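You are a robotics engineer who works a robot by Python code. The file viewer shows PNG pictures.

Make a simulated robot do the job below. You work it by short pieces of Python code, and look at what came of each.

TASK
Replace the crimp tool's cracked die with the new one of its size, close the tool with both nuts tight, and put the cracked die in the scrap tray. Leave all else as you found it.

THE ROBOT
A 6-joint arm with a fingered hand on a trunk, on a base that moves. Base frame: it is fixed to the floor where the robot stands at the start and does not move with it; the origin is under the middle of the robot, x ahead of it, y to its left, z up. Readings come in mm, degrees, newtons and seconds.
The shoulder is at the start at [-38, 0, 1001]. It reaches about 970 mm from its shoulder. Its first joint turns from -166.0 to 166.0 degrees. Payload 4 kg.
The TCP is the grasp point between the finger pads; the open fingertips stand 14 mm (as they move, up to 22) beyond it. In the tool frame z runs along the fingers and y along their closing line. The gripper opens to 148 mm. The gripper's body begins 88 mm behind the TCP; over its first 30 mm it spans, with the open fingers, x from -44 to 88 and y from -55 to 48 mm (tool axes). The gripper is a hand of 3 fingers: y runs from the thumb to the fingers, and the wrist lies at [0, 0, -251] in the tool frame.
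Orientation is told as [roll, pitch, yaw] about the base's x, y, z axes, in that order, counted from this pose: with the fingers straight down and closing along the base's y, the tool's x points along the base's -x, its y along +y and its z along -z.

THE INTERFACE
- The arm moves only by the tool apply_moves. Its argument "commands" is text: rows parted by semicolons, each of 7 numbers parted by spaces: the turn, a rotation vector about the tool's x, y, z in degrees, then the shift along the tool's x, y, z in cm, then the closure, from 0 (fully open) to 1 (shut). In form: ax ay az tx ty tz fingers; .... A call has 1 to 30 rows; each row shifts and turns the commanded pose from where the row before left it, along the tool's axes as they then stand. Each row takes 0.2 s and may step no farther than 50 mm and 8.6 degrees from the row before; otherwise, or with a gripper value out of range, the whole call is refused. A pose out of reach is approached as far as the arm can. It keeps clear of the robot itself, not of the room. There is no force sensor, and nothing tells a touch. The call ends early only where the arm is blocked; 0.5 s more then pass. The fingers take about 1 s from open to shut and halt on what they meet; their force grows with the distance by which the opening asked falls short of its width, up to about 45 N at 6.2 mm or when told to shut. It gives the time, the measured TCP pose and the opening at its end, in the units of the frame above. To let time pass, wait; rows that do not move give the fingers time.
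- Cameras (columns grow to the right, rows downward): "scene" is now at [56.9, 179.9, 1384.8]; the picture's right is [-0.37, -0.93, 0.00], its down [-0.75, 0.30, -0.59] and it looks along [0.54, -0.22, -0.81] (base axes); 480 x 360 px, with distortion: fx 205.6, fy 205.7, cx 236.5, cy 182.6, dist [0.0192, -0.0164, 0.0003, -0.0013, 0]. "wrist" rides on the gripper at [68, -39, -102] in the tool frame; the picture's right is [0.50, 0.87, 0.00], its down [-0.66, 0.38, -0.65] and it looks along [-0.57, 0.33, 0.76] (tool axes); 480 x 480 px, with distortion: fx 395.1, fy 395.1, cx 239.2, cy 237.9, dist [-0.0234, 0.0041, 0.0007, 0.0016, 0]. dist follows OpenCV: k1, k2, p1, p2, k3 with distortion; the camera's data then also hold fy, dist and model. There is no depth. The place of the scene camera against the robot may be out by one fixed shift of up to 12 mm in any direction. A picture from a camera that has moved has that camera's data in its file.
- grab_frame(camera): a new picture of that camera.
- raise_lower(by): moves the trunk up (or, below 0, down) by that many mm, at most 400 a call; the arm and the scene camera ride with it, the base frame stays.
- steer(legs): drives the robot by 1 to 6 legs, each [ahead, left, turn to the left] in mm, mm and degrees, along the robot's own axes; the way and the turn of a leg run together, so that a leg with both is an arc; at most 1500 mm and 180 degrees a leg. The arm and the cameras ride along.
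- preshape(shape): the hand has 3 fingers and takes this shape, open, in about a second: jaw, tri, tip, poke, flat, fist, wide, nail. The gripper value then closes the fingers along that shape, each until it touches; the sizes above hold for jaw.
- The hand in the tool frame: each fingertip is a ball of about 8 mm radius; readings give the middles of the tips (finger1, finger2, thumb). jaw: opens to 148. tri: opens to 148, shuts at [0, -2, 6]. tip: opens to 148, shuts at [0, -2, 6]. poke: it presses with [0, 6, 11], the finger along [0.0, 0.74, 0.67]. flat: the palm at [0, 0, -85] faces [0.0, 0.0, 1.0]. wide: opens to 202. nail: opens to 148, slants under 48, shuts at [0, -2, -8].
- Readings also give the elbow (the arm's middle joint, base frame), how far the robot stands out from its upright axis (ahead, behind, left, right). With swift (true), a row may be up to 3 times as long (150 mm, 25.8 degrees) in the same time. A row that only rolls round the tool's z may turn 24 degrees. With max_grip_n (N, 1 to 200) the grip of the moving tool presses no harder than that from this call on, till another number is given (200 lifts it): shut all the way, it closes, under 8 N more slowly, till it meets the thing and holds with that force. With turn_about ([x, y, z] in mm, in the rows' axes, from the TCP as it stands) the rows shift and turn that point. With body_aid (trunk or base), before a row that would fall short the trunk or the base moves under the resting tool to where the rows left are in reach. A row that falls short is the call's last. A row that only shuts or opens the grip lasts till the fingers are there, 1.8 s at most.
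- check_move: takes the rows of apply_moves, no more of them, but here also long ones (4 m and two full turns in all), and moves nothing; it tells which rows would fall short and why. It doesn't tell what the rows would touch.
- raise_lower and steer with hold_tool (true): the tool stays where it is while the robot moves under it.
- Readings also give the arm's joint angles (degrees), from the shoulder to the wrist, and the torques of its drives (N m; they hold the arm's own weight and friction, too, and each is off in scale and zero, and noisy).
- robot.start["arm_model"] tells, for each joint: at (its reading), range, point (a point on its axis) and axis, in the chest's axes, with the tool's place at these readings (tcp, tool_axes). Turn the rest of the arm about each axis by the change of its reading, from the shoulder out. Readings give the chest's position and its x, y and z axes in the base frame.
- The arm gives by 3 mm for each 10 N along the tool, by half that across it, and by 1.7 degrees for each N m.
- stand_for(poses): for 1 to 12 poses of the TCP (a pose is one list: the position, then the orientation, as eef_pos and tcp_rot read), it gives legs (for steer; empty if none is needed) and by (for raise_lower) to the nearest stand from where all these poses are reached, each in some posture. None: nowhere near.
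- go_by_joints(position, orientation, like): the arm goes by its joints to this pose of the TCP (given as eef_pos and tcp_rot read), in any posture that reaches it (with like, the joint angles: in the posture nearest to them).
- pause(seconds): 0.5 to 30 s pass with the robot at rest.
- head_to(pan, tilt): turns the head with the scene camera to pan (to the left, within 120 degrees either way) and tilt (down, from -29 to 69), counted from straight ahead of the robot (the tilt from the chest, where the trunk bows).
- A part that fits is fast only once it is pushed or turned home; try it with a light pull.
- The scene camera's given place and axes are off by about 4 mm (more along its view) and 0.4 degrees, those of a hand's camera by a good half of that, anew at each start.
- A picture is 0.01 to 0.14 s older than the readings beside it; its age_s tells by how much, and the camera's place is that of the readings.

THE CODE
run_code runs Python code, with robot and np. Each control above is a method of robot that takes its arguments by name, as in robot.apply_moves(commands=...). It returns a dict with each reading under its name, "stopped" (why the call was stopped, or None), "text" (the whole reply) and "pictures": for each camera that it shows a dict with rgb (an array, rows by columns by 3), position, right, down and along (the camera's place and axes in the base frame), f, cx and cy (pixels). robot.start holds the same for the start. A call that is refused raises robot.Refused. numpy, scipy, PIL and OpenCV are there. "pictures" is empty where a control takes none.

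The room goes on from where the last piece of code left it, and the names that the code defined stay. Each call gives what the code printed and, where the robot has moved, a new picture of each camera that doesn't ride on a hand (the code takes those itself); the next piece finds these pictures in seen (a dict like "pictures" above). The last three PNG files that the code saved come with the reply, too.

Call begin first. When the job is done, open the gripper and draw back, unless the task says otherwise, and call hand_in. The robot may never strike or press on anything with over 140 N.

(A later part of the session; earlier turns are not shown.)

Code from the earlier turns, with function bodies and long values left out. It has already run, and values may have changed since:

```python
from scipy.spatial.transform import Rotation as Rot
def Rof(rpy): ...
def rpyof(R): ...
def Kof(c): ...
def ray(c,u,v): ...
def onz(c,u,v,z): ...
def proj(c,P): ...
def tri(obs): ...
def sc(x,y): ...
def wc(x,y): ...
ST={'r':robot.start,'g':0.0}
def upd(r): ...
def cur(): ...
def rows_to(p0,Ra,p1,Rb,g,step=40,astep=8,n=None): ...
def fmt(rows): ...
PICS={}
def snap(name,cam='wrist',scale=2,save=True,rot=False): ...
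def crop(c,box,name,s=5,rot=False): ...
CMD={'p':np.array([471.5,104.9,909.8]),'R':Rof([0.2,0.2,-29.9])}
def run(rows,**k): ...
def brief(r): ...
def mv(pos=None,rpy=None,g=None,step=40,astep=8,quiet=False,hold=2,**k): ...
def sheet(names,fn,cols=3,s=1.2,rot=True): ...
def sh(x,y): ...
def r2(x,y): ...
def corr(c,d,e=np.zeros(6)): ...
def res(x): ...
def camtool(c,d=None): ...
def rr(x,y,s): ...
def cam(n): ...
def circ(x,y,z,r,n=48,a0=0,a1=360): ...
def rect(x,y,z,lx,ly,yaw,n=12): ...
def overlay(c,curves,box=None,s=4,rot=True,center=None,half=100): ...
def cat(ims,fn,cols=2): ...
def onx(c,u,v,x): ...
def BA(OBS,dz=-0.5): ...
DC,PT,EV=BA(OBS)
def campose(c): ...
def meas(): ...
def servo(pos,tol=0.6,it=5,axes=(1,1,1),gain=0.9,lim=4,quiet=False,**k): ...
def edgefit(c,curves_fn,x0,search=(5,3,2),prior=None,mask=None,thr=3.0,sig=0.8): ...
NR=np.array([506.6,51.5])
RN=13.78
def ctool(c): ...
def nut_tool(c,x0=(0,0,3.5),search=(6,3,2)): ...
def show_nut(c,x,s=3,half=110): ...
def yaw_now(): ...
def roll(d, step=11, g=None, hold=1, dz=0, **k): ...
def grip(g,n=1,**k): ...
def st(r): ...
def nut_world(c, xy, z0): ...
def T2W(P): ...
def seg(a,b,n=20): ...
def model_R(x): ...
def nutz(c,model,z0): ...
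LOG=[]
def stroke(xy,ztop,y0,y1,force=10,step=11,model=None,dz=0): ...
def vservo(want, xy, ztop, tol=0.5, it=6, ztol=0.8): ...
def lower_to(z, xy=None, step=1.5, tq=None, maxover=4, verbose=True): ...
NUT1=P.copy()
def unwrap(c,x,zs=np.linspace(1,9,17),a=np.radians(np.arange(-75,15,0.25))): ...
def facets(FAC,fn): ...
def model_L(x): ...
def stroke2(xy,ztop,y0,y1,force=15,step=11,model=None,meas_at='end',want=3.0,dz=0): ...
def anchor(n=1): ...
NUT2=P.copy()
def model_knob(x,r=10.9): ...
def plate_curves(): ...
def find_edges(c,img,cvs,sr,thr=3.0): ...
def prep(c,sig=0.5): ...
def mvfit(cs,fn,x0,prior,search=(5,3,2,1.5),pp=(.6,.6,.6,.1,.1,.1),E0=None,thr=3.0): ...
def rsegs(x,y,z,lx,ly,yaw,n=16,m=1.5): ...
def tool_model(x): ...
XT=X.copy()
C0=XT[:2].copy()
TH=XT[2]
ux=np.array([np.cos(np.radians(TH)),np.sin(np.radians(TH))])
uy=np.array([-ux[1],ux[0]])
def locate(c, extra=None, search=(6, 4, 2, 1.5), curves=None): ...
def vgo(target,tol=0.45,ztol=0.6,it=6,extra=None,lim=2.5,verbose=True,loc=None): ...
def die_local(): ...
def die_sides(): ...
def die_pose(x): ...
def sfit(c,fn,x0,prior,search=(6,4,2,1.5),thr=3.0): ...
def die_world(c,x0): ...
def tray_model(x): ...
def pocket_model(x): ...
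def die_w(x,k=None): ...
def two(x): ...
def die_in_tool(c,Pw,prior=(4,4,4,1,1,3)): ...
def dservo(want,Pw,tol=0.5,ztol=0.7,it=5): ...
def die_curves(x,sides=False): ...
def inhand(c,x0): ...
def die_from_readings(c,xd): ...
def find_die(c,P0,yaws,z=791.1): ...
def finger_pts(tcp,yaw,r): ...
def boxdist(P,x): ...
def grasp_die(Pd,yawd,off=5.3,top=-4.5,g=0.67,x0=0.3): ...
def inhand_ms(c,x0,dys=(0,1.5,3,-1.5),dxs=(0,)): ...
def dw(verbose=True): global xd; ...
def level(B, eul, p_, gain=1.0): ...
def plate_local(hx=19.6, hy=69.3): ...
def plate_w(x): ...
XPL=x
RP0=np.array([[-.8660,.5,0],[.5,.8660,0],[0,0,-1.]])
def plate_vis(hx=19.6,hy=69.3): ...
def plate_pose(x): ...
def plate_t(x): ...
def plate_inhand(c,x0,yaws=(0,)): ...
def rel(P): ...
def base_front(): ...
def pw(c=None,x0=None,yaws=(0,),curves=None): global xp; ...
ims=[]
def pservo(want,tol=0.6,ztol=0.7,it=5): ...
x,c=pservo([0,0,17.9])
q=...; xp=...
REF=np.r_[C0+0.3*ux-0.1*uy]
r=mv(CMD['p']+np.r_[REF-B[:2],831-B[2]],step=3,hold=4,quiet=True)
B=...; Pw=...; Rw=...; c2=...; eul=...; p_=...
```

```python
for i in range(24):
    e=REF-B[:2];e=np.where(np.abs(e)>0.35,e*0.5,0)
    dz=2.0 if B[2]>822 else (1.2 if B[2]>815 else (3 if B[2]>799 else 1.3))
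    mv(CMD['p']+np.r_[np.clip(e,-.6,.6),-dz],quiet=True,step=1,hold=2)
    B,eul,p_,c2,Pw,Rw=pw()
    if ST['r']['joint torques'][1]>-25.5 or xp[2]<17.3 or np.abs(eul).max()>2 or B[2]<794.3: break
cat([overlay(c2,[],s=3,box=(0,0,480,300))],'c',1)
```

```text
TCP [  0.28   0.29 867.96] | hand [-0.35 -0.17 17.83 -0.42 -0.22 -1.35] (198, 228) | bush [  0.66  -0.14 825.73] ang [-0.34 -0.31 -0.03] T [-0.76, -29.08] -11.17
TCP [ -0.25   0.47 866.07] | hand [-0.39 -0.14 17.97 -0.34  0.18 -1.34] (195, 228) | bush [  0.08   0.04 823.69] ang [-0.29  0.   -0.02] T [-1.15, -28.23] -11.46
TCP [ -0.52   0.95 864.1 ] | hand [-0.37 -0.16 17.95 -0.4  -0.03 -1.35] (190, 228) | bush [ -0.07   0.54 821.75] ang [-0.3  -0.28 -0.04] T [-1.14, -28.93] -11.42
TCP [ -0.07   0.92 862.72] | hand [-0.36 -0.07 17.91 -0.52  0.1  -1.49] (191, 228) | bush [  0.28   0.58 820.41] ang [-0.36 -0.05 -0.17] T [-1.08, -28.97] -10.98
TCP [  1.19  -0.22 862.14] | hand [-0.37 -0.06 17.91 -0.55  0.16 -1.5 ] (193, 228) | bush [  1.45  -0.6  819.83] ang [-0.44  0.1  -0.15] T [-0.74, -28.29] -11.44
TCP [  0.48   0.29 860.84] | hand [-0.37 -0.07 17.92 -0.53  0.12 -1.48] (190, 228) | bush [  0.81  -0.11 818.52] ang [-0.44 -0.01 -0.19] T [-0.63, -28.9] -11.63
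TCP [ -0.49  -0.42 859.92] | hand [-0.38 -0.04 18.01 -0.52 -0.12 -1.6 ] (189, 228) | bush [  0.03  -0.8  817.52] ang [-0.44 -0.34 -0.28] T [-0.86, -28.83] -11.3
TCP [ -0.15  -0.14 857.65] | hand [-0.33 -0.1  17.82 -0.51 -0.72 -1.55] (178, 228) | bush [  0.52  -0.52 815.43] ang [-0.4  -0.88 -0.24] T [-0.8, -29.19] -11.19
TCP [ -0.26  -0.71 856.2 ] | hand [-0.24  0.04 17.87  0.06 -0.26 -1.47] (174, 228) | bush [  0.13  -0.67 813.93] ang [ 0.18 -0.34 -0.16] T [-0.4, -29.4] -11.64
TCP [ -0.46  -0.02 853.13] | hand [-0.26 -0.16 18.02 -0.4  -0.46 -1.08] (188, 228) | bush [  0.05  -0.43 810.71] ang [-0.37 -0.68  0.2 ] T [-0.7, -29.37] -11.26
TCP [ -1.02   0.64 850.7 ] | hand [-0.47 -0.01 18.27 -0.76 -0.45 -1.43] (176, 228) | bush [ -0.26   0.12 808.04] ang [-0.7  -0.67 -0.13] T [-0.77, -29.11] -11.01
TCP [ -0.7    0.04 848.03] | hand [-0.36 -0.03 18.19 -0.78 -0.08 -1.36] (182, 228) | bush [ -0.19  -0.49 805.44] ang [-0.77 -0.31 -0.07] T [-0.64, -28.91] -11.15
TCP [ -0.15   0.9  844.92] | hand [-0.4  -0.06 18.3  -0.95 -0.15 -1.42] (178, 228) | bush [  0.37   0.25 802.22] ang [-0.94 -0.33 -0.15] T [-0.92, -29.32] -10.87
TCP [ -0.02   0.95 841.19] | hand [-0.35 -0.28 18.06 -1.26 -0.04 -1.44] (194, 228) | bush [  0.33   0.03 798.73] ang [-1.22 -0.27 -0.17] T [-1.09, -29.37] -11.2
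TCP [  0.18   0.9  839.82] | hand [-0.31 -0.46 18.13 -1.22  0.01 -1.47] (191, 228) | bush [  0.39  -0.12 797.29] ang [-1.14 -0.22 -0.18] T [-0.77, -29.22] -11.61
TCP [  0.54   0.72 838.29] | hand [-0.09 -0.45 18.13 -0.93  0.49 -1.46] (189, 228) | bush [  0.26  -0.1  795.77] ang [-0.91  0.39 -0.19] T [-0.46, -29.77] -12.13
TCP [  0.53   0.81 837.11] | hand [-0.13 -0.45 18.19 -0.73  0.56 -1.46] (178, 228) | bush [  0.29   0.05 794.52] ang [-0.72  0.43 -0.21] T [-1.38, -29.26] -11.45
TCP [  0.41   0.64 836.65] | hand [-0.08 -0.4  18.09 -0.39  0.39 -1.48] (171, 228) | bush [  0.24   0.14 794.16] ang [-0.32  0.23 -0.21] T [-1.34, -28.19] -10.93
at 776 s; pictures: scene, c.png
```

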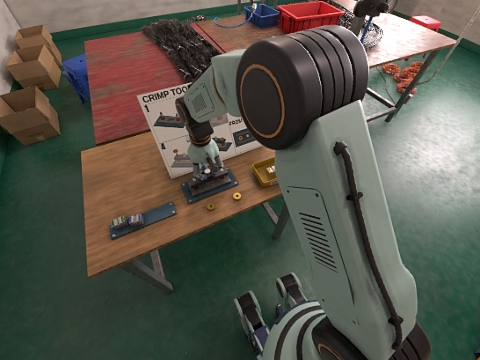

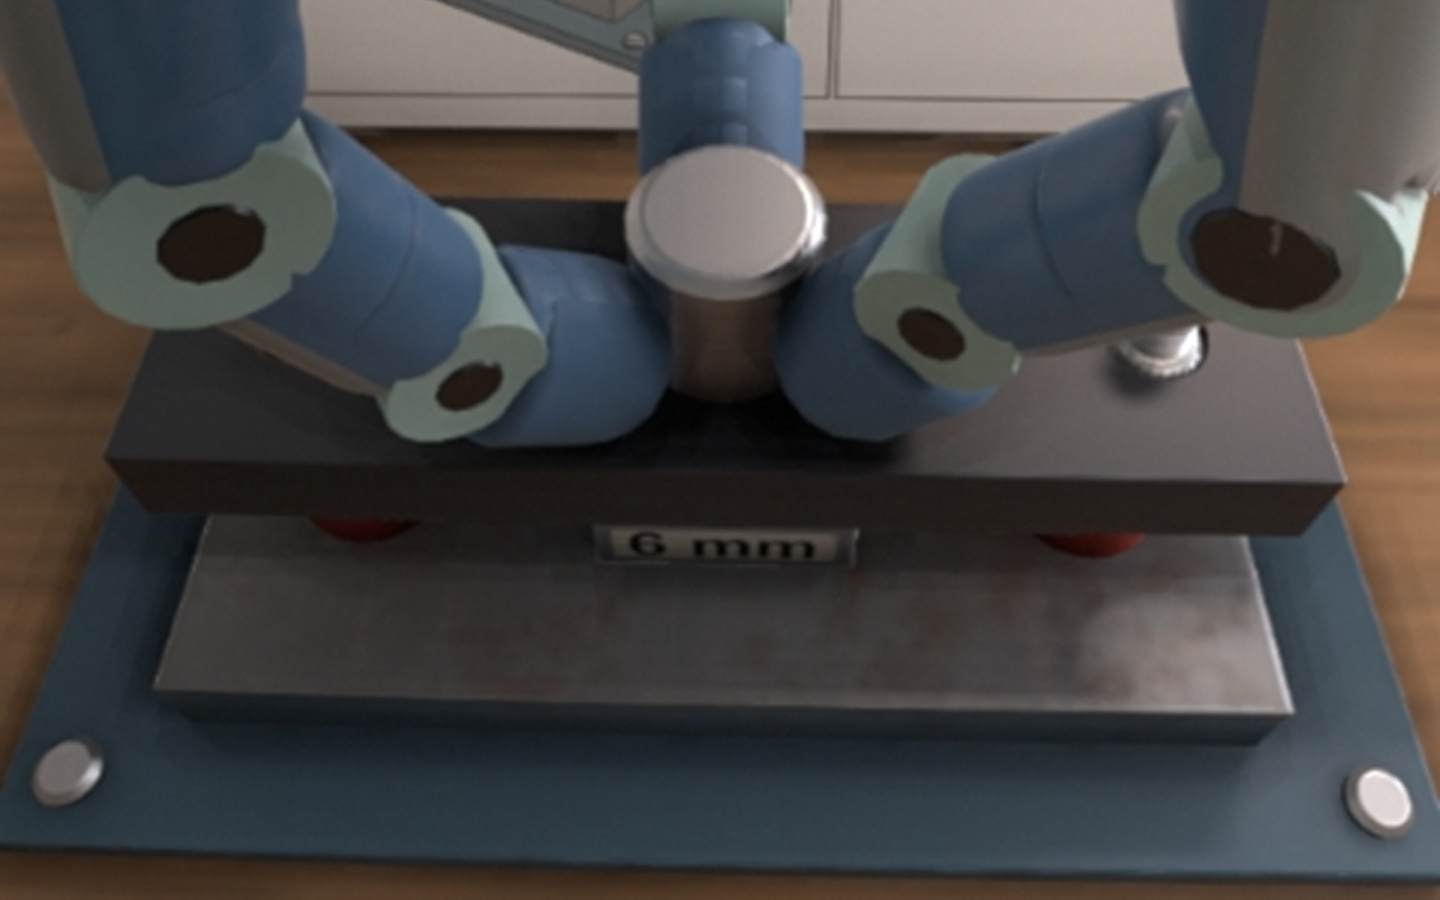

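```python
mv(CMD['p']-[0,0,0.8],quiet=True)
r=grip(0.76,2)
r=mv(CMD['p']+[0,0,40],step=6,hold=3)
r=mv([495,103.4,880],[0,0,-30],g=0.3,hold=4)
c=snap('p1',save=False)
ims=[overlay(corr(PICS[n],DC),[],s=3,center=np.r_[C0,812],half=(200,90)) for n in ('p0','p1')]
cat(ims,'c',1)
r=mv([NUT1[0],NUT1[1],875],[0,0,3.5],g=0.72,step=25,quiet=True)
r=mv([NUT1[0],NUT1[1],800],step=15,hold=3)
x=vservo([0,0,27],NUT1[:2],772.5,tol=0.8,ztol=2.5)
r=mv(CMD['p']-[0,0,x[2]-4.5],step=4,hold=3)
x=vservo([0,0,3.2],NUT1[:2],772.5,tol=0.6,ztol=0.5);st(ST['r'])
r=grip(1.0,2,max_grip_n=8);st(r)
print(nut_tool(snap('v',save=False),x))
r=mv(CMD['p']+[0,0,10],step=2,hold=3)
c=snap('v',save=False);xn,q=nut_tool(c,x);print(xn,q)
cat([show_nut(c,xn,s=4,half=110)],'d',1)
```

```text
t 781.1 pos [502.9, 105.8, 874.4] rot [0.1, -0.2, -25.1] w 35.2 err [ 0.49 -0.   -3.28] [ 0.01 -0.22 -0.06] J [-11.7, 23.3, 0.0, 89.9, -2.8, 55.6, -51.8] 
t 782.2 pos [496.3, 103.5, 875.4] rot [0.1, -0.2, -29.7] w 102.2 err [ 1.3  0.1 -4.6] [-0.01 -0.22  0.3 ] J [-11.6, 22.0, 0.0, 91.7, -2.8, 55.1, -47.2] 
t 785.9 pos [412.2, 28.1, 796.8] rot [-0.3, 0.0, 3.5] w 40.7 err [ 1.24 -1.62 -3.2 ] [-0.3  -0.02 -0.  ] J [-3.7, 18.4, 0.0, 114.8, -1.5, 35.5, -88.6] 
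  vs [-0.01  2.36 26.35] (71, 72, 0.23) cmd [410.96  29.72 800.  ]
  vs [ 0.25  1.46 27.58] (70, 72, 0.02) cmd [410.85  31.6  800.52]
  vs [ 0.5  -0.34 25.88] (72, 72, 0.03) cmd [410.58  32.75 800.05]
t 789.6 pos [412.1, 30.8, 776.1] rot [-0.3, 0.0, 3.5] w 40.7 err [ 1.52 -1.95 -2.56] [-0.3  -0.02 -0.  ] J [-4.2, 21.0, 0.0, 115.1, -1.8, 32.6, -87.9] 
  vs [ 0.44 -1.36  4.46] (72, 72, 0.12) cmd [410.58  32.75 778.66]
  vs [ 0.07 -0.21  4.15] (71, 72, 0.06) cmd [410.29  31.64 777.66]
  vs [ 0.07 -0.59  4.27] (72, 72, 0.23) cmd [410.25  31.47 776.89]
  vs [ 0.22 -0.32  4.17] (71, 72, 0.03) cmd [410.23  31.   776.03]
  vs [-0.06  0.25  4.19] (72, 72, 0.04) cmd [410.07  30.73 775.26]
  vs [-0.23  0.21  4.59] (71, 72, 0.06) cmd [410.11  30.93 774.47]
  vs [-0.26 -0.34  4.07] (71, 72, 0.01) cmd [410.29  31.12 773.36]
yaw 3.4 cmd 3.5 [411.4, 30.0, 775.5] w 42.8 T [-0.44, -14.1, 0.44, -3.12, 0.07, 0.17, -0.08] tips [ 25.   14.3   6.3 -25.4  14.8   6.    0.1 -28.9   5.6]
yaw 3.5 cmd 3.5 [411.2, 28.2, 774.7] w 30.1 T [-1.61, -14.91, 0.72, -3.34, 0.55, -0.1, -0.08] tips [ 19.6  10.3   5.5 -18.5  11.5   5.3  -0.2 -21.8   6.4]
(array([-0.39,  0.36,  3.65]), (71, 72, 0.23))
t 798.5 pos [410.6, 28.8, 781.7] rot [0.0, -0.1, 3.6] w 24.3 err [ 0.31 -2.32 -1.66] [ 0.01 -0.1   0.1 ] J [-3.9, 20.3, 0.0, 115.3, -1.5, 33.0, -88.5] 
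[-1.08  1.19  4.74] (72, 72, 0.25)
at 799 s; pictures: scene, c.png, d.png
```

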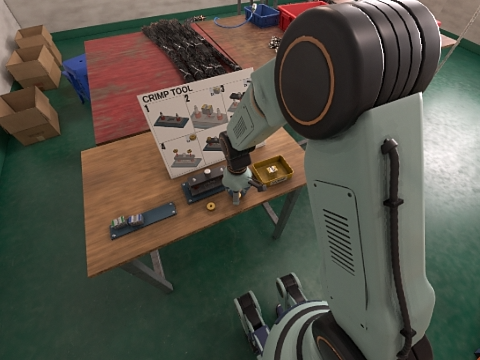

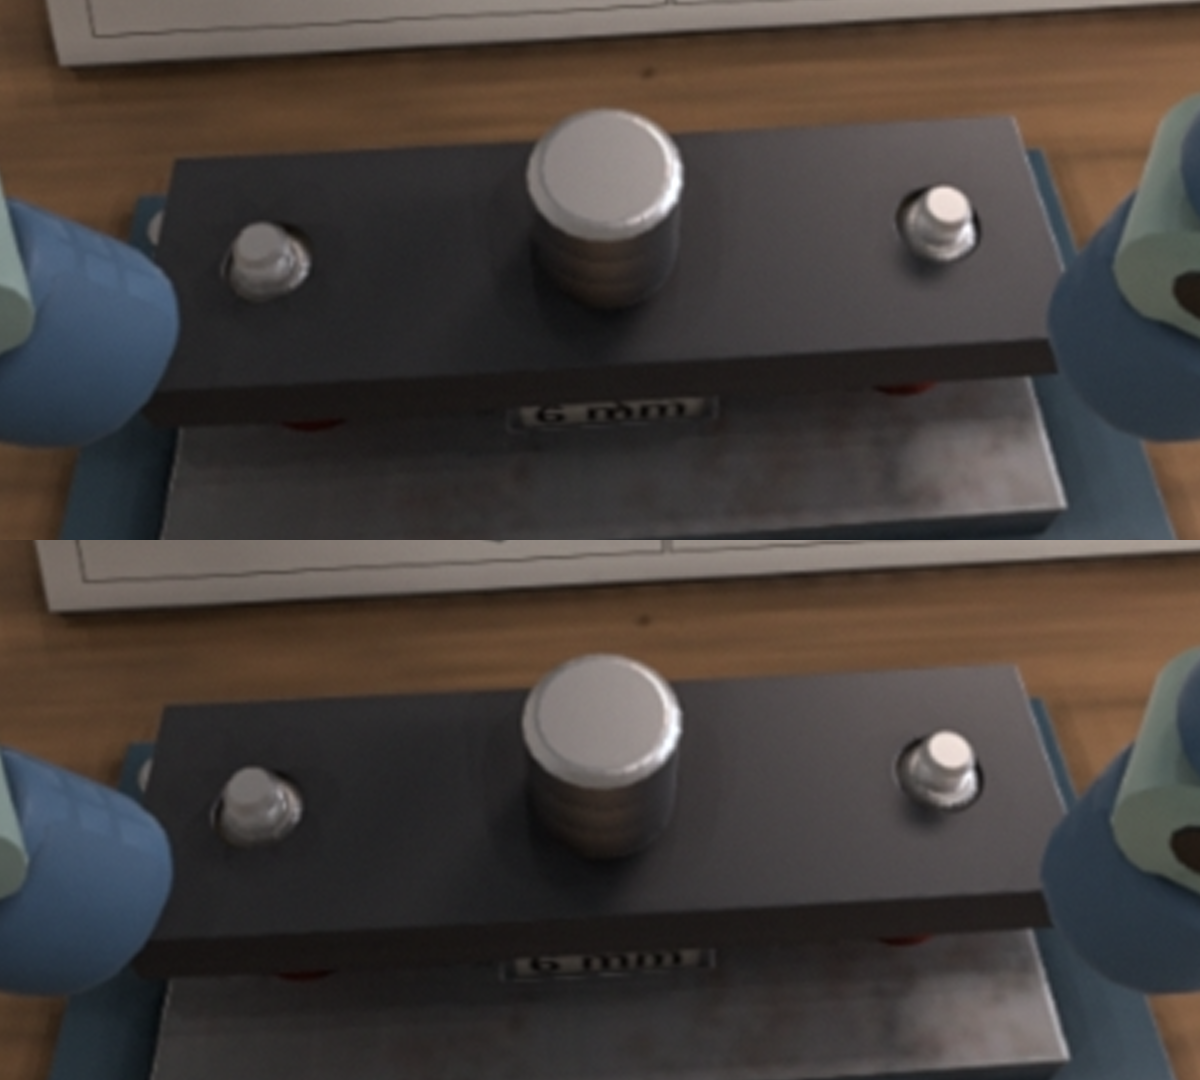

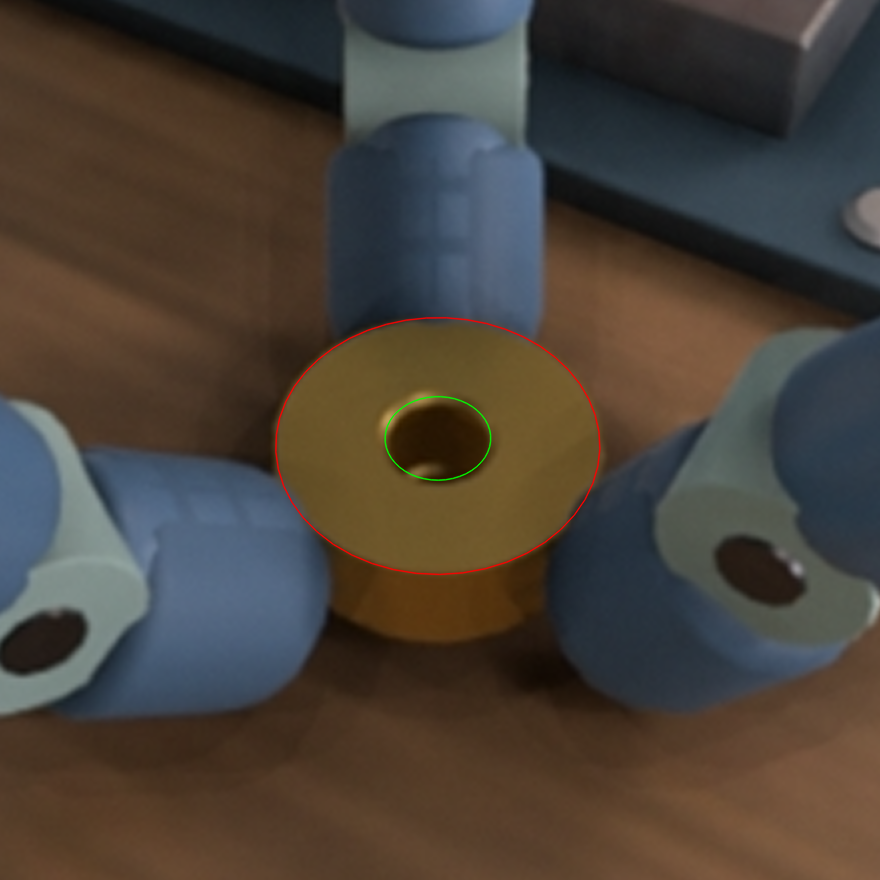

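```python
SR=C0-XT[9]*uy;SL=C0+XT[9]*uy
STUDS=[circ(*SR,XT[10],XT[11],20),circ(*SL,XT[10],XT[11],20)]
p_,R_,c2=locate(PICS['p1'],curves=base_front()+STUDS)
XPS,q=sfit(c2,plate_w,[C0[0],C0[1],818.4,TH],[2,2,1,1],thr=1.5);print(rel(XPS[:3]),XPS[3]-TH,q)
PLC=plate_w(XPS)[:5]
def bothcurves(): return base_front()+PLC+[circ(XPS[0],XPS[1],XPS[2]+21.4,9.2,30)]
def nut6(c,x0):
    def f(x):
        Rm=Rot.from_rotvec([x[3],x[4],0],degrees=True).as_matrix()
        return [k@Rm.T+x[:3] for k in (circ(0,0,0,RN,72),circ(0,0,9.8,13.85,20,-60,0))]
    x,q=sfit(ctool(c),f,x0,[3,3,3,5,5],search=(5,3,2,1.5));return x,q,f(x)
def nw(S,extra=[]):
    global xn5
    c=snap('v',save=False);p_,R_,c2=locate(c,curves=bothcurves()+extra)
    xn5,q,cv=nut6(c,xn5)
    ax=R_@Rot.from_rotvec([xn5[3],xn5[4],0],degrees=True).as_matrix()[:,2]
    top=p_+R_@xn5[:3];B=top+12.3*ax
    print('TCP',p_-[*S,0],'| hand',xn5,q,'| top %.2f'%top[2],'bottom',B-[*S,0],'tilt',np.degrees(ax[:2]),'T',ST['r']['joint torques'][:2],ST['r']['joint torques'][3],ST['r']['joint torques'][6])
    return B,top,p_,c2,[k@R_.T+p_ for k in cv]
xn5=np.r_[xn,0,0]
r=mv(CMD['p']+[0,0,90],step=12,quiet=True);anchor()
r=mv([SR[0],SR[1],872],[0,0,3.5],step=15,hold=4)
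B,top,p_,c2,cv=nw(SR,STUDS[:1])
ims=[overlay(c2,bothcurves()+STUDS+cv,s=3,center=np.r_[SR,835],half=150)]
r=mv(CMD['p']+np.r_[SR-B[:2],830-B[2]],step=4,hold=4,quiet=True)
for i in range(6):
    B,top,p_,c2,cv=nw(SR)
    e=np.r_[SR,827.3]-B
    if np.abs(e[:2]).max()<0.45 and abs(e[2])<1.0: break
    mv(CMD['p']+np.clip(e,-3,3)*[.6,.6,.8],quiet=True,step=1,hold=3)
ims.append(overlay(c2,bothcurves()+cv,s=3,center=np.r_[SR,835],half=150));cat(ims,'c')
```

```text
[ -0.08  -0.04 818.61] -0.07535578238359575 (183, 268)
t 802.9 pos [507.4, 50.2, 870.3] rot [0.0, -0.1, 3.6] w 24.4 err [ 0.03 -2.18 -1.7 ] [ 0.01 -0.1   0.1 ] J [-5.7, 23.0, 0.0, 90.7, -1.4, 55.0, -87.2] 
TCP [  1.24  -0.49 871.2 ] | hand [-0.4   0.59  3.67 -0.26  1.56] (80, 92) | top 867.53 bottom [  1.29   0.2  855.24] tilt [-1.48  0.32] T [-0.16, -24.55] -8.44 -0.09
TCP [ -0.89   0.54 846.57] | hand [-0.21  0.51  3.38  0.07  1.59] (77, 92) | top 843.19 bottom [ -1.03   1.09 830.9 ] tilt [-1.53  0.06] T [-0.24, -24.9] -8.88 -0.04
TCP [ -0.06   0.31 843.32] | hand [-0.24  0.54  3.44 -0.    1.58] (79, 92) | top 839.88 bottom [ -0.17   0.87 827.58] tilt [-1.47  0.01] T [-0.42, -24.96] -8.58 -0.09
TCP [ -1.34  -0.37 842.69] | hand [-0.18  0.48  3.32 -0.04  1.64] (80, 92) | top 839.37 bottom [ -1.53   0.16 827.08] tilt [-1.61  0.1 ] T [-0.38, -24.24] -8.91 -0.07
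TCP [  0.84  -0.18 842.67] | hand [-0.1   0.45  3.33 -0.16  1.38] (79, 92) | top 839.34 bottom [  0.64   0.33 827.04] tilt [-1.29  0.22] T [-0.51, -24.96] -8.82 -0.1
TCP [  0.37  -1.09 843.69] | hand [ 0.31 -0.08  3.32 -1.41  0.16] (81, 92) | top 840.37 bottom [  0.05  -0.83 828.07] tilt [-0.1   1.57] T [-0.51, -24.32] -8.62 -0.07
TCP [  0.85  -0.1  843.52] | hand [ 0.17 -0.13  3.24 -1.48  0.14] (82, 92) | top 840.29 bottom [  0.67   0.12 827.99] tilt [-0.13  1.6 ] T [-0.54, -24.76] -8.79 -0.13
at 811 s; pictures: scene, c.png
```

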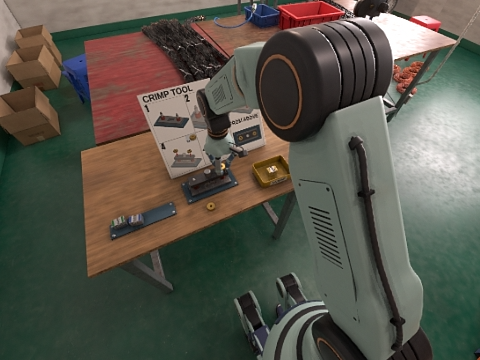

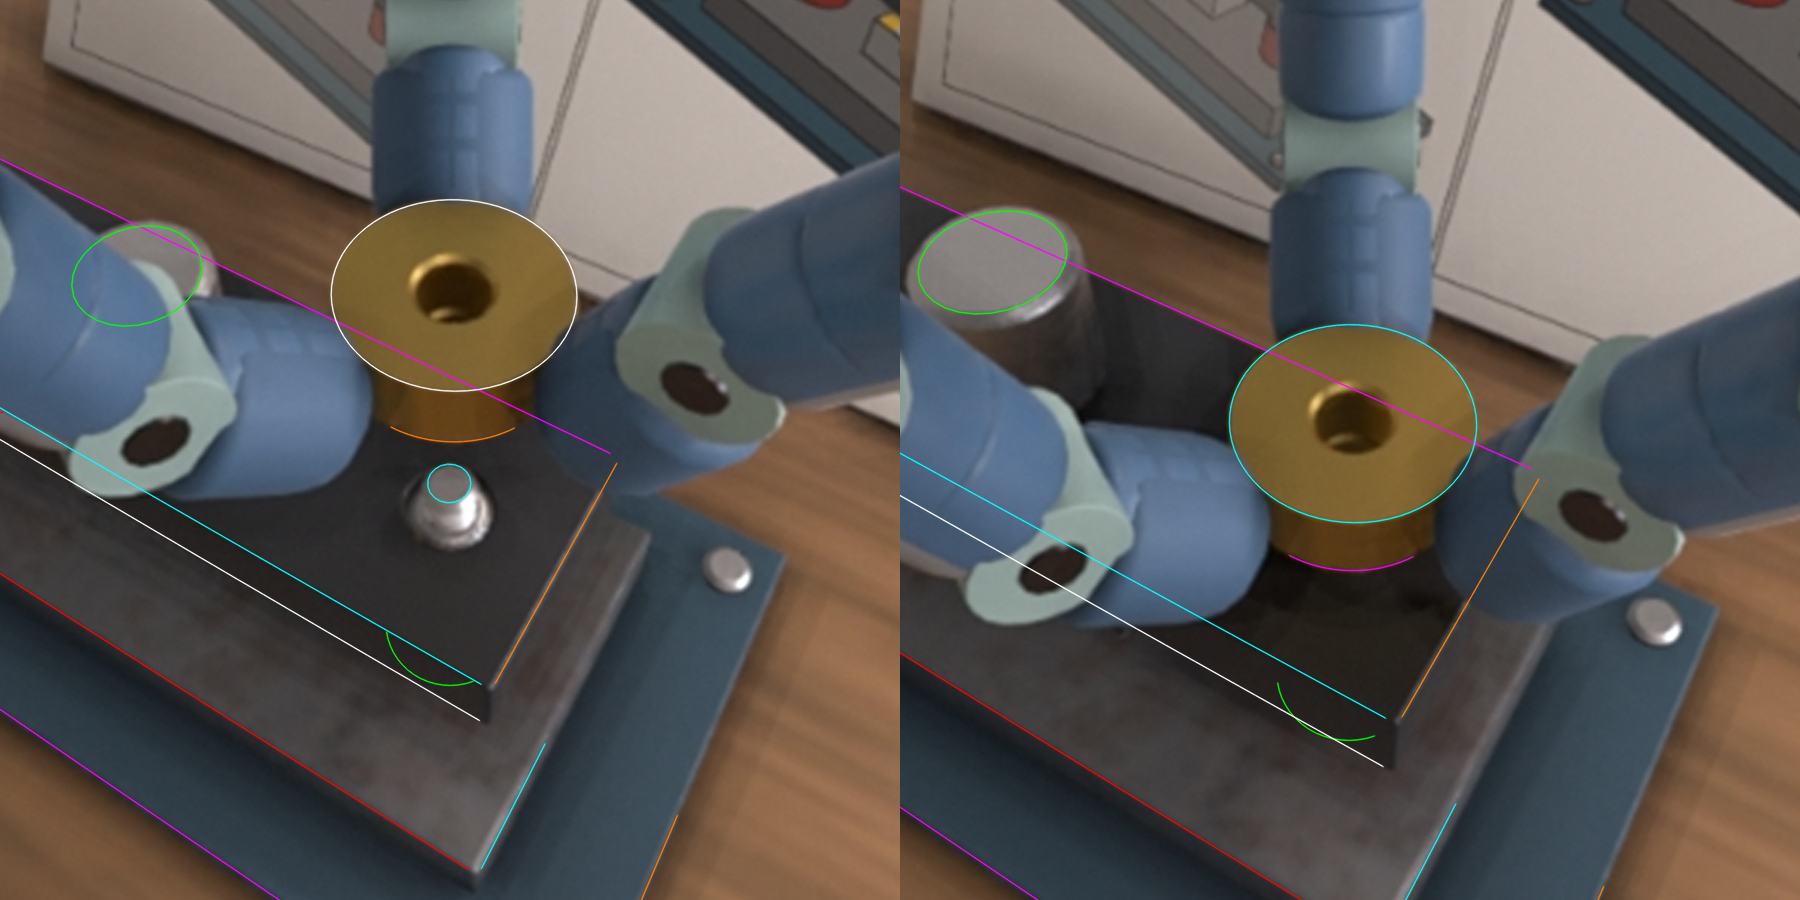

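```python
z0=xn5[2];t0=ST['r']['joint torques'][1]
for i in range(8):
    e=SR-B[:2];e=np.where(np.abs(e)>0.4,e*0.4,0)
    mv(CMD['p']+np.r_[np.clip(e,-.5,.5),-1.0],quiet=True,step=0.6,hold=3)
    B,top,p_,c2,cv=nw(SR)
    if ST['r']['joint torques'][1]>t0+2 or xn5[2]<z0-0.8 or top[2]<836: break
cat([overlay(c2,cv,s=4,center=np.r_[SR,833],half=120)],'c',1)
```

```text
TCP [  0.06  -0.74 841.78] | hand [-0.15  0.4   3.19 -0.97  0.09] (80, 92) | top 838.60 bottom [  0.2   -0.07 826.3 ] tilt [0.01 1.18] T [0.93, -24.57] -7.85 -0.06
TCP [  0.18  -0.83 840.26] | hand [-0.51  1.    3.5   0.1   0.75] (78, 92) | top 836.76 bottom [  0.47   0.21 824.46] tilt [-0.72  0.01] T [1.27, -24.91] -7.47 -0.1
TCP [ -0.01  -0.57 840.18] | hand [-0.66  0.71  3.39  0.02  0.87] (79, 92) | top 836.79 bottom [  0.46   0.21 824.5 ] tilt [-0.74  0.08] T [0.04, -23.91] -6.8 -0.01
TCP [ -0.2   -0.47 840.18] | hand [-0.73  0.58  3.17  0.04  0.83] (82, 92) | top 837.01 bottom [  0.38   0.18 824.71] tilt [-0.61  0.09] T [-0.39, -22.57] -6.41 -0.07
TCP [ -0.62  -0.26 840.18] | hand [-1.04  0.22  3.07  0.07  0.91] (86, 92) | top 837.12 bottom [  0.3    0.06 824.82] tilt [-0.59  0.11] T [-1.01, -21.81] -5.09 -0.08
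at 817 s; pictures: scene, c.png
```

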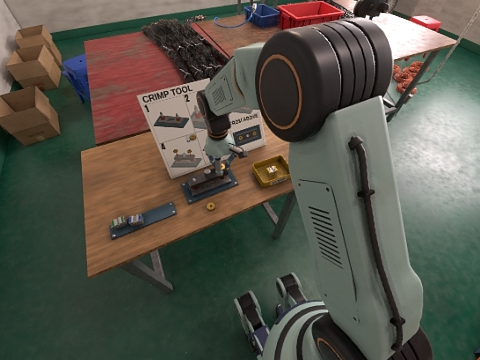

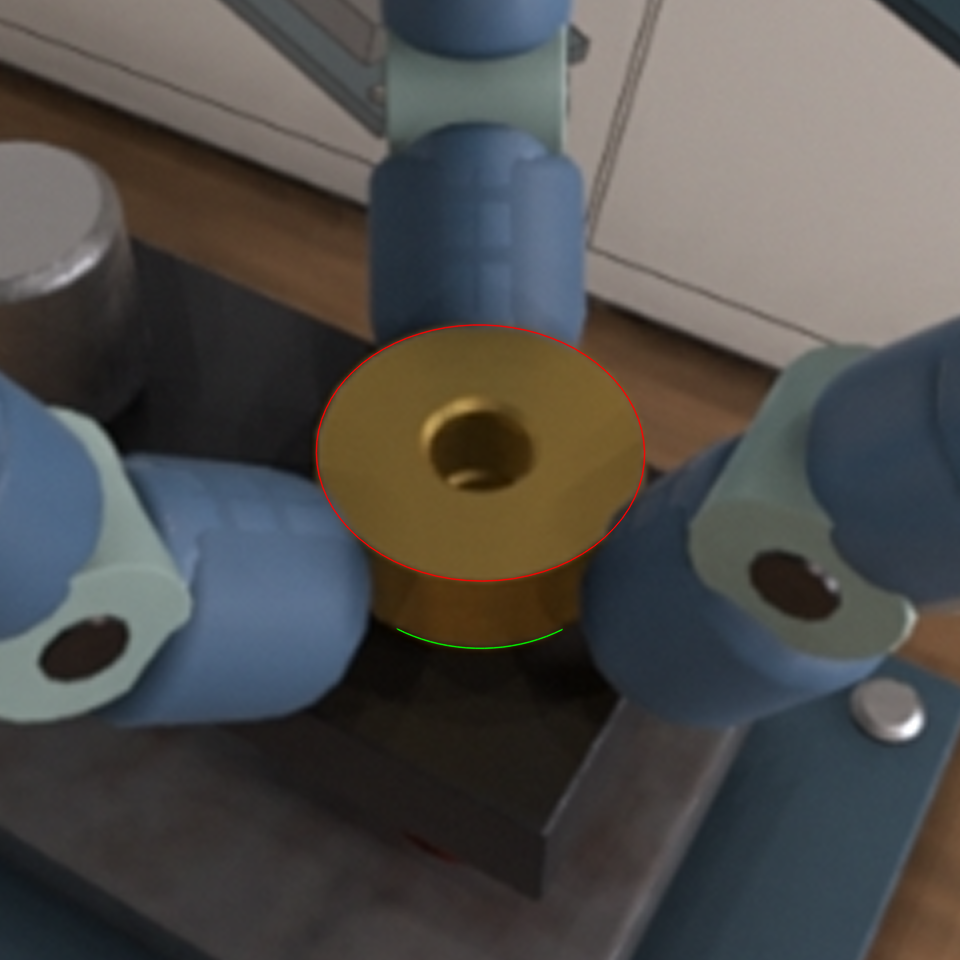

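```python
r=roll(-33,step=6,hold=2);st(r)
B,top,p_,c2,cv=nw(SR)
mv(CMD['p']+[0,0,1.5],quiet=True)
r=grip(0.74,2)
c=snap('n',save=False);xm,qm=nutz(c,model_R,836.7);print(xm,qm)
def stroke3(xy,ztop,y0,y1,force=12,step=11,model=None,meas_at='end',want=2.5,press=0.0,dz=0):
    if abs(y0-yaw_now())>.1: roll(y0-yaw_now(),step=17,hold=3)
    for k in range(3):
        c=snap('n',save=False);x,P,q=nut_world(c,xy,ztop)
        if meas_at=='start' and k==0: xm,qm=nutz(c,model,ztop);LOG.append(c)
        e=campose(c)[1]@(x-[0,0,want]);e=np.clip(e,-2,2)
        if np.abs(e[:2]).max()<0.8 and abs(e[2])<0.9: break
        e[:2]*=0.6;e[2]=0.7*e[2] if abs(e[2])>0.6 else 0
        mv(CMD['p']+e,quiet=True,hold=2)
    r0=grip(1.0,2,max_grip_n=force)
    if press: mv(CMD['p']-[0,0,press],quiet=True,hold=1)
    r=roll(y1-y0,step=step,dz=dz)
    tips=np.array(r['fingertips']);snap('n2',save=False)
    if press: mv(CMD['p']+[0,0,press],quiet=True,hold=1)
    grip(0.74,2)
    if meas_at=='end': c=snap('n',save=False);xm,qm=nutz(c,model,ztop);LOG.append(c)
    ang=np.degrees(np.arctan2(tips[:2,1],tips[:2,0]))-[30,150]
    print('nutz %.2f'%xm[3],qm,'tool',x,'w',r['width'],'T',r['joint torques'][0],r['joint torques'][1],r['joint torques'][-1],'z',r['eef_pos'][2],'fing',ang)
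    return xm[3],r
z=xm[3];ZS=[z]
for i in range(4):
    z,r=stroke3(NR,z,36.5,-29.5,model=model_R,want=2.0,press=1.2,force=10);ZS.append(z)
    if abs(r['joint torques'][0])>5: break
cat([overlay(corr(c,DC),[],s=4,center=np.r_[NR,825],half=80) for c in LOG[-4:]],'c')
```

```text
yaw -29.3 cmd -29.5 [505.5, 52.2, 838.8] w 22.7 T [-0.98, -20.26, 0.55, -4.21, 0.7, 1.12, -0.12] tips [ 16.1  10.1   5.8 -17.1  10.6   6.9   0.1 -18.9   7.2]
TCP [ -0.49  -0.59 840.  ] | hand [-0.74  1.06  3.13  0.32  0.35] (90, 92) | top 836.87 bottom [  0.61  -0.   824.57] tilt [-0.34  0.11] T [-0.98, -20.26] -4.21 -0.12
[  0.1    0.38  -0.52 838.4 ] (143, 150, 0.49)
nutz 838.21 (128, 150, 0.21) tool [-0.45 -0.36  1.76] w 25.0 T 0.92 -24.56 -0.1 z 836.5 fing [ 2.59 -6.75]
nutz 838.03 (119, 150, 0.25) tool [0.23 0.45 2.26] w 23.5 T -0.43 -24.07 -0.05 z 838.4 fing [-0.74  1.3 ]
nutz 837.93 (140, 150, 0.49) tool [ 0.58 -0.52  1.44] w 23.3 T -0.26 -24.1 -0.11 z 837.1 fing [ 3.77 -0.91]
nutz 837.71 (139, 150, 0.43) tool [-0.37  0.22  2.12] w 24.1 T -0.65 -23.26 -0.06 z 836.9 fing [-1.42  0.89]
at 851 s; pictures: scene, c.png
```

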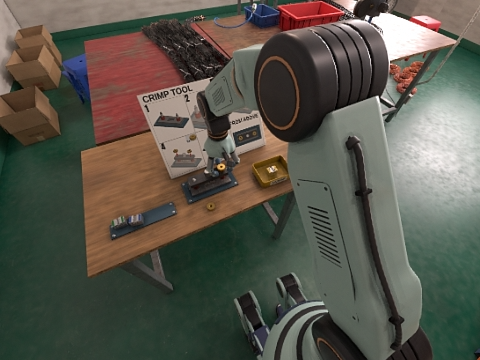

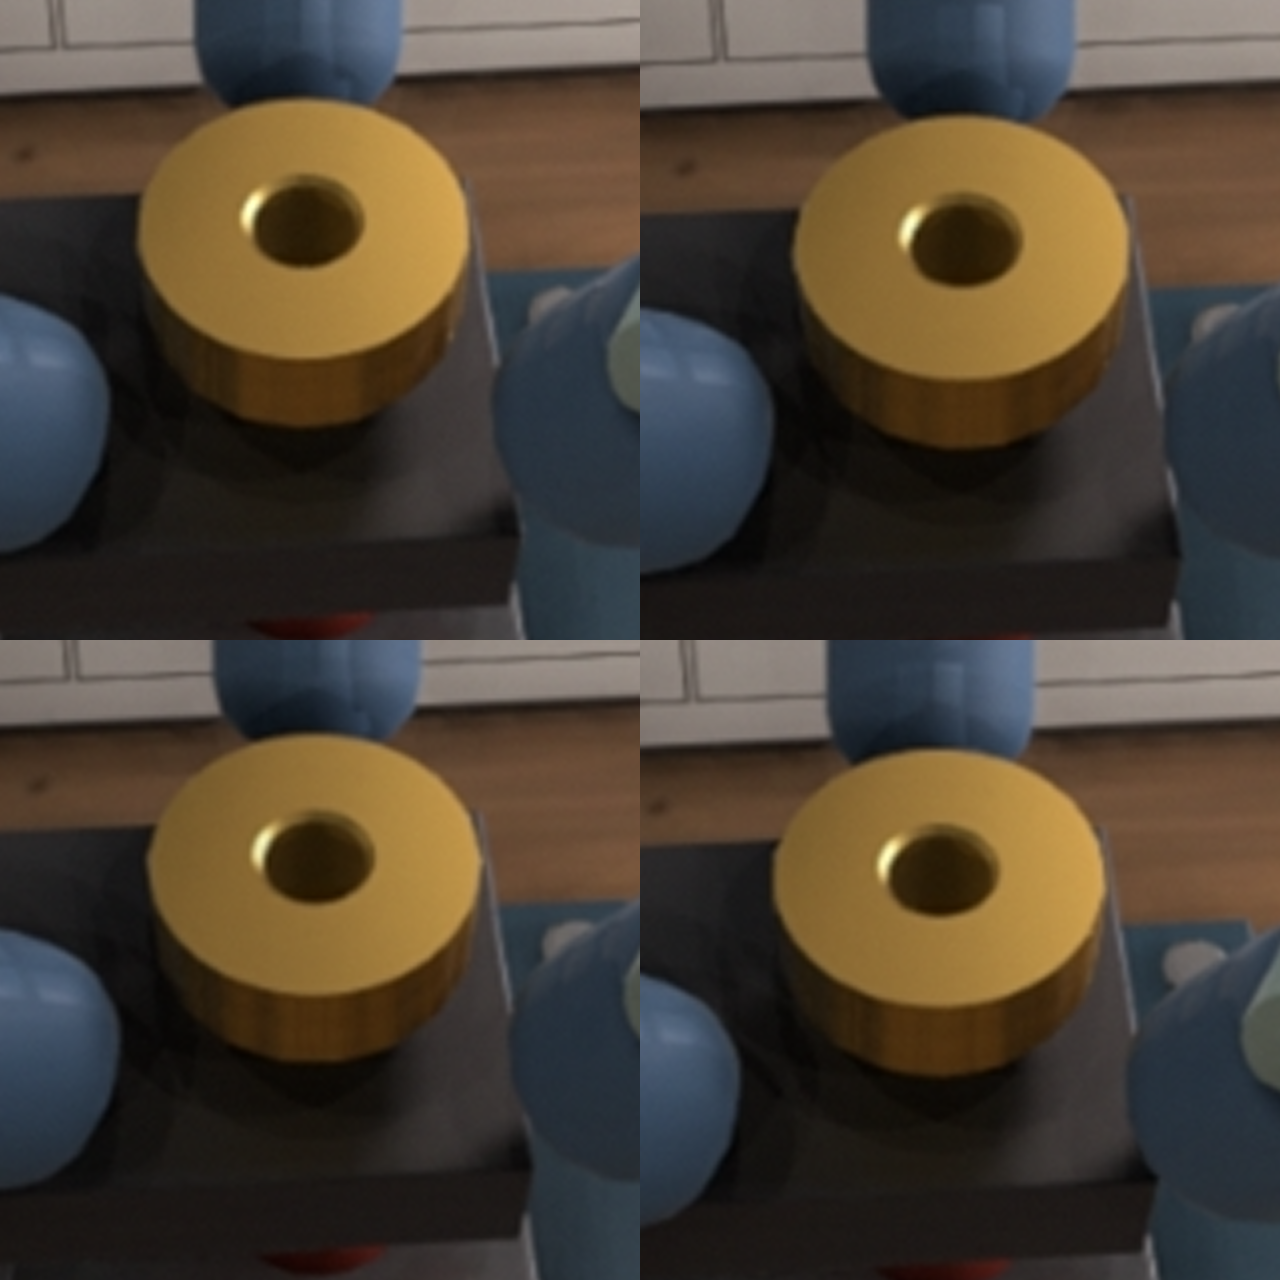

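```python
def nut_abs(c,S,z0):
    pc,Rc=campose(c);pm=(pc+c['tcp'][0])/2
    c=dict(c);c['position']=c['position']+pm-pc;c['tcp']=(pm,Rc)
    best=None
    for zz in (z0,z0-2):
        x,E=mvfit([c],lambda x:base_front()+[circ(*S,x[0],RN,72)],[zz],[30],search=(8,5,2,1.5),pp=(1.5,1.5,1.5,.12,.12,.12))
        best=(x[0],corr(c,DC,E[0]));break
    return best
for n in ('h3','n3','c-30','t1'): print(n,'R %.2f'%nut_abs(PICS[n],SR,833)[0])
for n in ('c-30','t1'): print(n,'L %.2f'%nut_abs(PICS[n],SL,833)[0])
print('unscrewing R',[round(nut_abs(LOG[i],SR,833+i*.22)[0],2) for i in (0,4,8,12,16,17,18)])
print('unscrewing L',[round(nut_abs(LOG[i],SL,833+(i-19)*.22)[0],2) for i in (19,20,21,25,30,35,37,38,39,40)])
print('now',[round(nut_abs(c,SR,836.5)[0],2) for c in LOG[-4:]])
```

```text
h3 R 832.59
n3 R 833.58
c-30 R 832.64
t1 R 832.71
c-30 L 832.71
t1 L 832.66
unscrewing R [np.float64(833.57), np.float64(834.55), np.float64(835.48), np.float64(836.29), np.float64(837.2), np.float64(837.39), np.float64(837.15)]
unscrewing L [np.float64(833.25), np.float64(833.51), np.float64(833.81), np.float64(834.66), np.float64(835.7), np.float64(836.85), np.float64(837.28), np.float64(837.47), np.float64(837.98), np.float64(837.89)]
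now [np.float64(837.37), np.float64(837.24), np.float64(836.81), np.float64(836.47)]
at 851 s; pictures: none, as the robot has not moved
```

```python
def nutz(c,model,z0):
    z,c2=nut_abs(c,model,z0);return [0,0,0,z],''
z=836.5;ZS=[z]
for i in range(16):
    z,r=stroke3(SR,z,36.5,-29.5,model=SR,want=max(2.0,836.2-z),press=0,dz=-0.2,force=12);ZS.append(z)
    if abs(r['joint torques'][0])>5 or z<833.5 or (len(ZS)>3 and ZS[-4]-ZS[-1]<0.2): break
cat([overlay(corr(c,DC),[],s=4,center=np.r_[NR,825],half=80) for c in LOG[-2:]],'c')
```

```text
nutz 836.25  tool [-0.5  -0.04  2.08] w 23.7 T -0.12 -26.27 -0.11 z 837.2 fing [0.14 1.2 ]
nutz 836.07  tool [-0.26  0.47  1.56] w 24.0 T -1.29 -24.28 -0.03 z 835.9 fing [-0.49  3.57]
nutz 835.90  tool [0.04 0.13 2.61] w 24.3 T -3.25 -24.31 -0.03 z 837.9 fing [-2.16  1.22]
nutz 835.78  tool [0.47 0.17 2.  ] w 23.3 T -2.17 -25.04 -0.06 z 837.2 fing [0.05 1.49]
nutz 835.52  tool [ 0.04 -0.53  2.36] w 24.5 T -0.12 -24.96 -0.13 z 837.9 fing [-3.58  2.35]
nutz 835.25  tool [0.4  0.3  2.29] w 24.4 T -1.2 -24.23 -0.1 z 835.8 fing [-1.51  0.22]
nutz 834.88  tool [0.05 0.01 1.65] w 23.0 T -1.18 -25.75 -0.1 z 835.5 fing [ 1.44 -0.28]
nutz 834.78  tool [ 0.06 -0.24  2.58] w 23.3 T -1.49 -24.47 -0.05 z 835.9 fing [-2.31 -0.75]
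nutz 834.53  tool [-0.39  0.52  2.51] w 23.4 T -1.13 -24.47 -0.16 z 834.9 fing [-1.68 -1.07]
nutz 834.34  tool [ 0.96 -0.    2.87] w 23.4 T -0.8 -24.34 -0.09 z 834.9 fing [1.88 0.95]
nutz 834.15  tool [0.47 0.42 2.78] w 23.6 T -0.22 -26.5 -0.1 z 836.4 fing [-0.33  2.92]
nutz 833.89  tool [0.07 1.02 2.1 ] w 23.3 T -0.49 -26.61 -0.09 z 835.8 fing [0.82 2.01]
nutz 833.59  tool [-0.61 -0.45  2.44] w 22.8 T -1.9 -24.07 -0.03 z 835.4 fing [ 1.07 -4.35]
nutz 833.40  tool [-0.02 -0.31  2.89] w 23.4 T -1.57 -23.29 -0.07 z 835.1 fing [-2.07 -3.69]
at 939 s; pictures: scene, c.png
```

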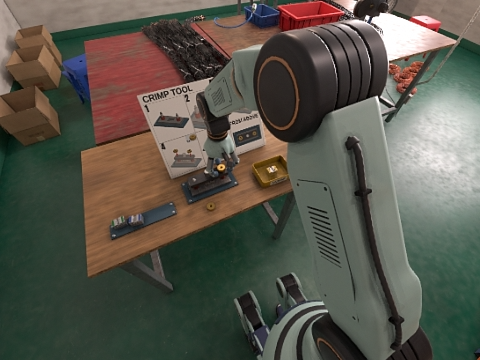

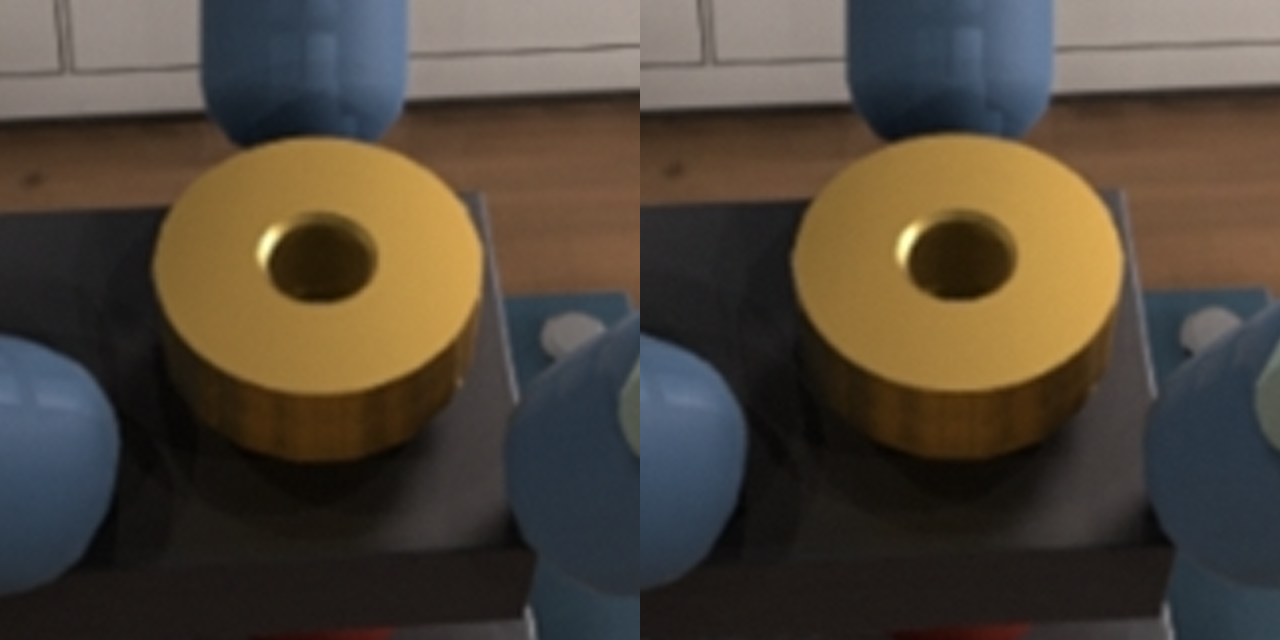

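```python
r=roll(3.5-yaw_now(),step=17,hold=1)
r=mv(CMD['p']+[0,0,40],step=8);anchor()
r=mv([NUT2[0],NUT2[1],875],[0,0,-30],g=0.72,step=25,quiet=True)
r=mv([NUT2[0],NUT2[1],800],step=15,hold=3)
x=vservo([0,0,28],NUT2[:2],771.4,tol=0.9,ztol=3)
r=mv(CMD['p']-[0,0,x[2]-5.3],step=4,hold=3)
x=vservo([0,0,4.3],NUT2[:2],771.4,tol=0.7,ztol=0.5,it=3);st(ST['r'])
r=grip(1.0,2,max_grip_n=8);st(r)
print(nut_tool(snap('v',save=False),x))
r=mv(CMD['p']+[0,0,10],step=2,hold=3)
c=snap('v',save=False);xn5,q,cv=nut6(c,np.r_[x,0,0]);print(xn5,q)
cat([show_nut(c,xn5[:3],s=4,half=110)],'d',1)
```

```text
t 941.5 pos [506.3, 52.9, 875.7] rot [0.0, -0.2, 3.7] w 38.3 err [-0.89  0.38  2.74] [ 0.01 -0.2   0.2 ] J [-5.8, 22.5, 0.0, 90.9, -1.3, 55.3, -87.2] 
t 944.9 pos [408.0, 129.7, 799.0] rot [-0.1, -0.1, -29.7] w 40.0 err [ 1.01  0.26 -1.  ] [-0.14 -0.04  0.3 ] J [-17.0, 20.2, 0.0, 111.8, -5.7, 37.3, -39.0] 
  vs [ 0.35 -1.53 27.85] (72, 72, 0.22) cmd [406.99 129.44 800.  ]
  vs [-0.61  0.28 27.94] (72, 72, 0.02) cmd [406.14 128.51 800.12]
t 947.7 pos [406.3, 128.5, 776.9] rot [-0.1, -0.1, -29.7] w 40.0 err [ 0.16 -0.01 -0.58] [-0.14 -0.04  0.3 ] J [-16.7, 22.5, 0.0, 112.7, -6.1, 34.2, -38.8] 
  vs [-0.83  0.72  5.72] (72, 72, 0.01) cmd [406.14 128.51 777.48]
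  vs [0.29 0.5  4.54] (72, 72, 0.03) cmd [407.   128.68 776.35]
yaw -29.7 cmd -30.0 [406.4, 129.0, 773.9] w 40.0 T [-1.03, -22.01, 0.45, -6.68, 0.25, 0.09, -0.12] tips [ 25.2  14.9   6.5 -24.6  14.    5.5   0.5 -28.4   5.8]
yaw -29.7 cmd -30.0 [406.4, 128.9, 773.4] w 22.4 T [-0.88, -21.6, 0.56, -6.93, 0.39, 0.07, -0.1] tips [ 17.9  10.8   6.5 -17.    9.8   6.9   0.2 -17.5   5.9]
(array([0.5 , 1.91, 4.03]), (68, 72, 0.05))
t 951.7 pos [406.4, 127.7, 783.8] rot [-0.1, -0.1, -29.7] w 22.5 err [-0.6  -0.98 -2.55] [-0.14 -0.04  0.3 ] J [-16.7, 21.7, 0.0, 112.4, -5.9, 35.2, -39.1] 
[0.55 2.   3.93 0.42 0.24] (81, 92)
at 952 s; pictures: scene, d.png
```

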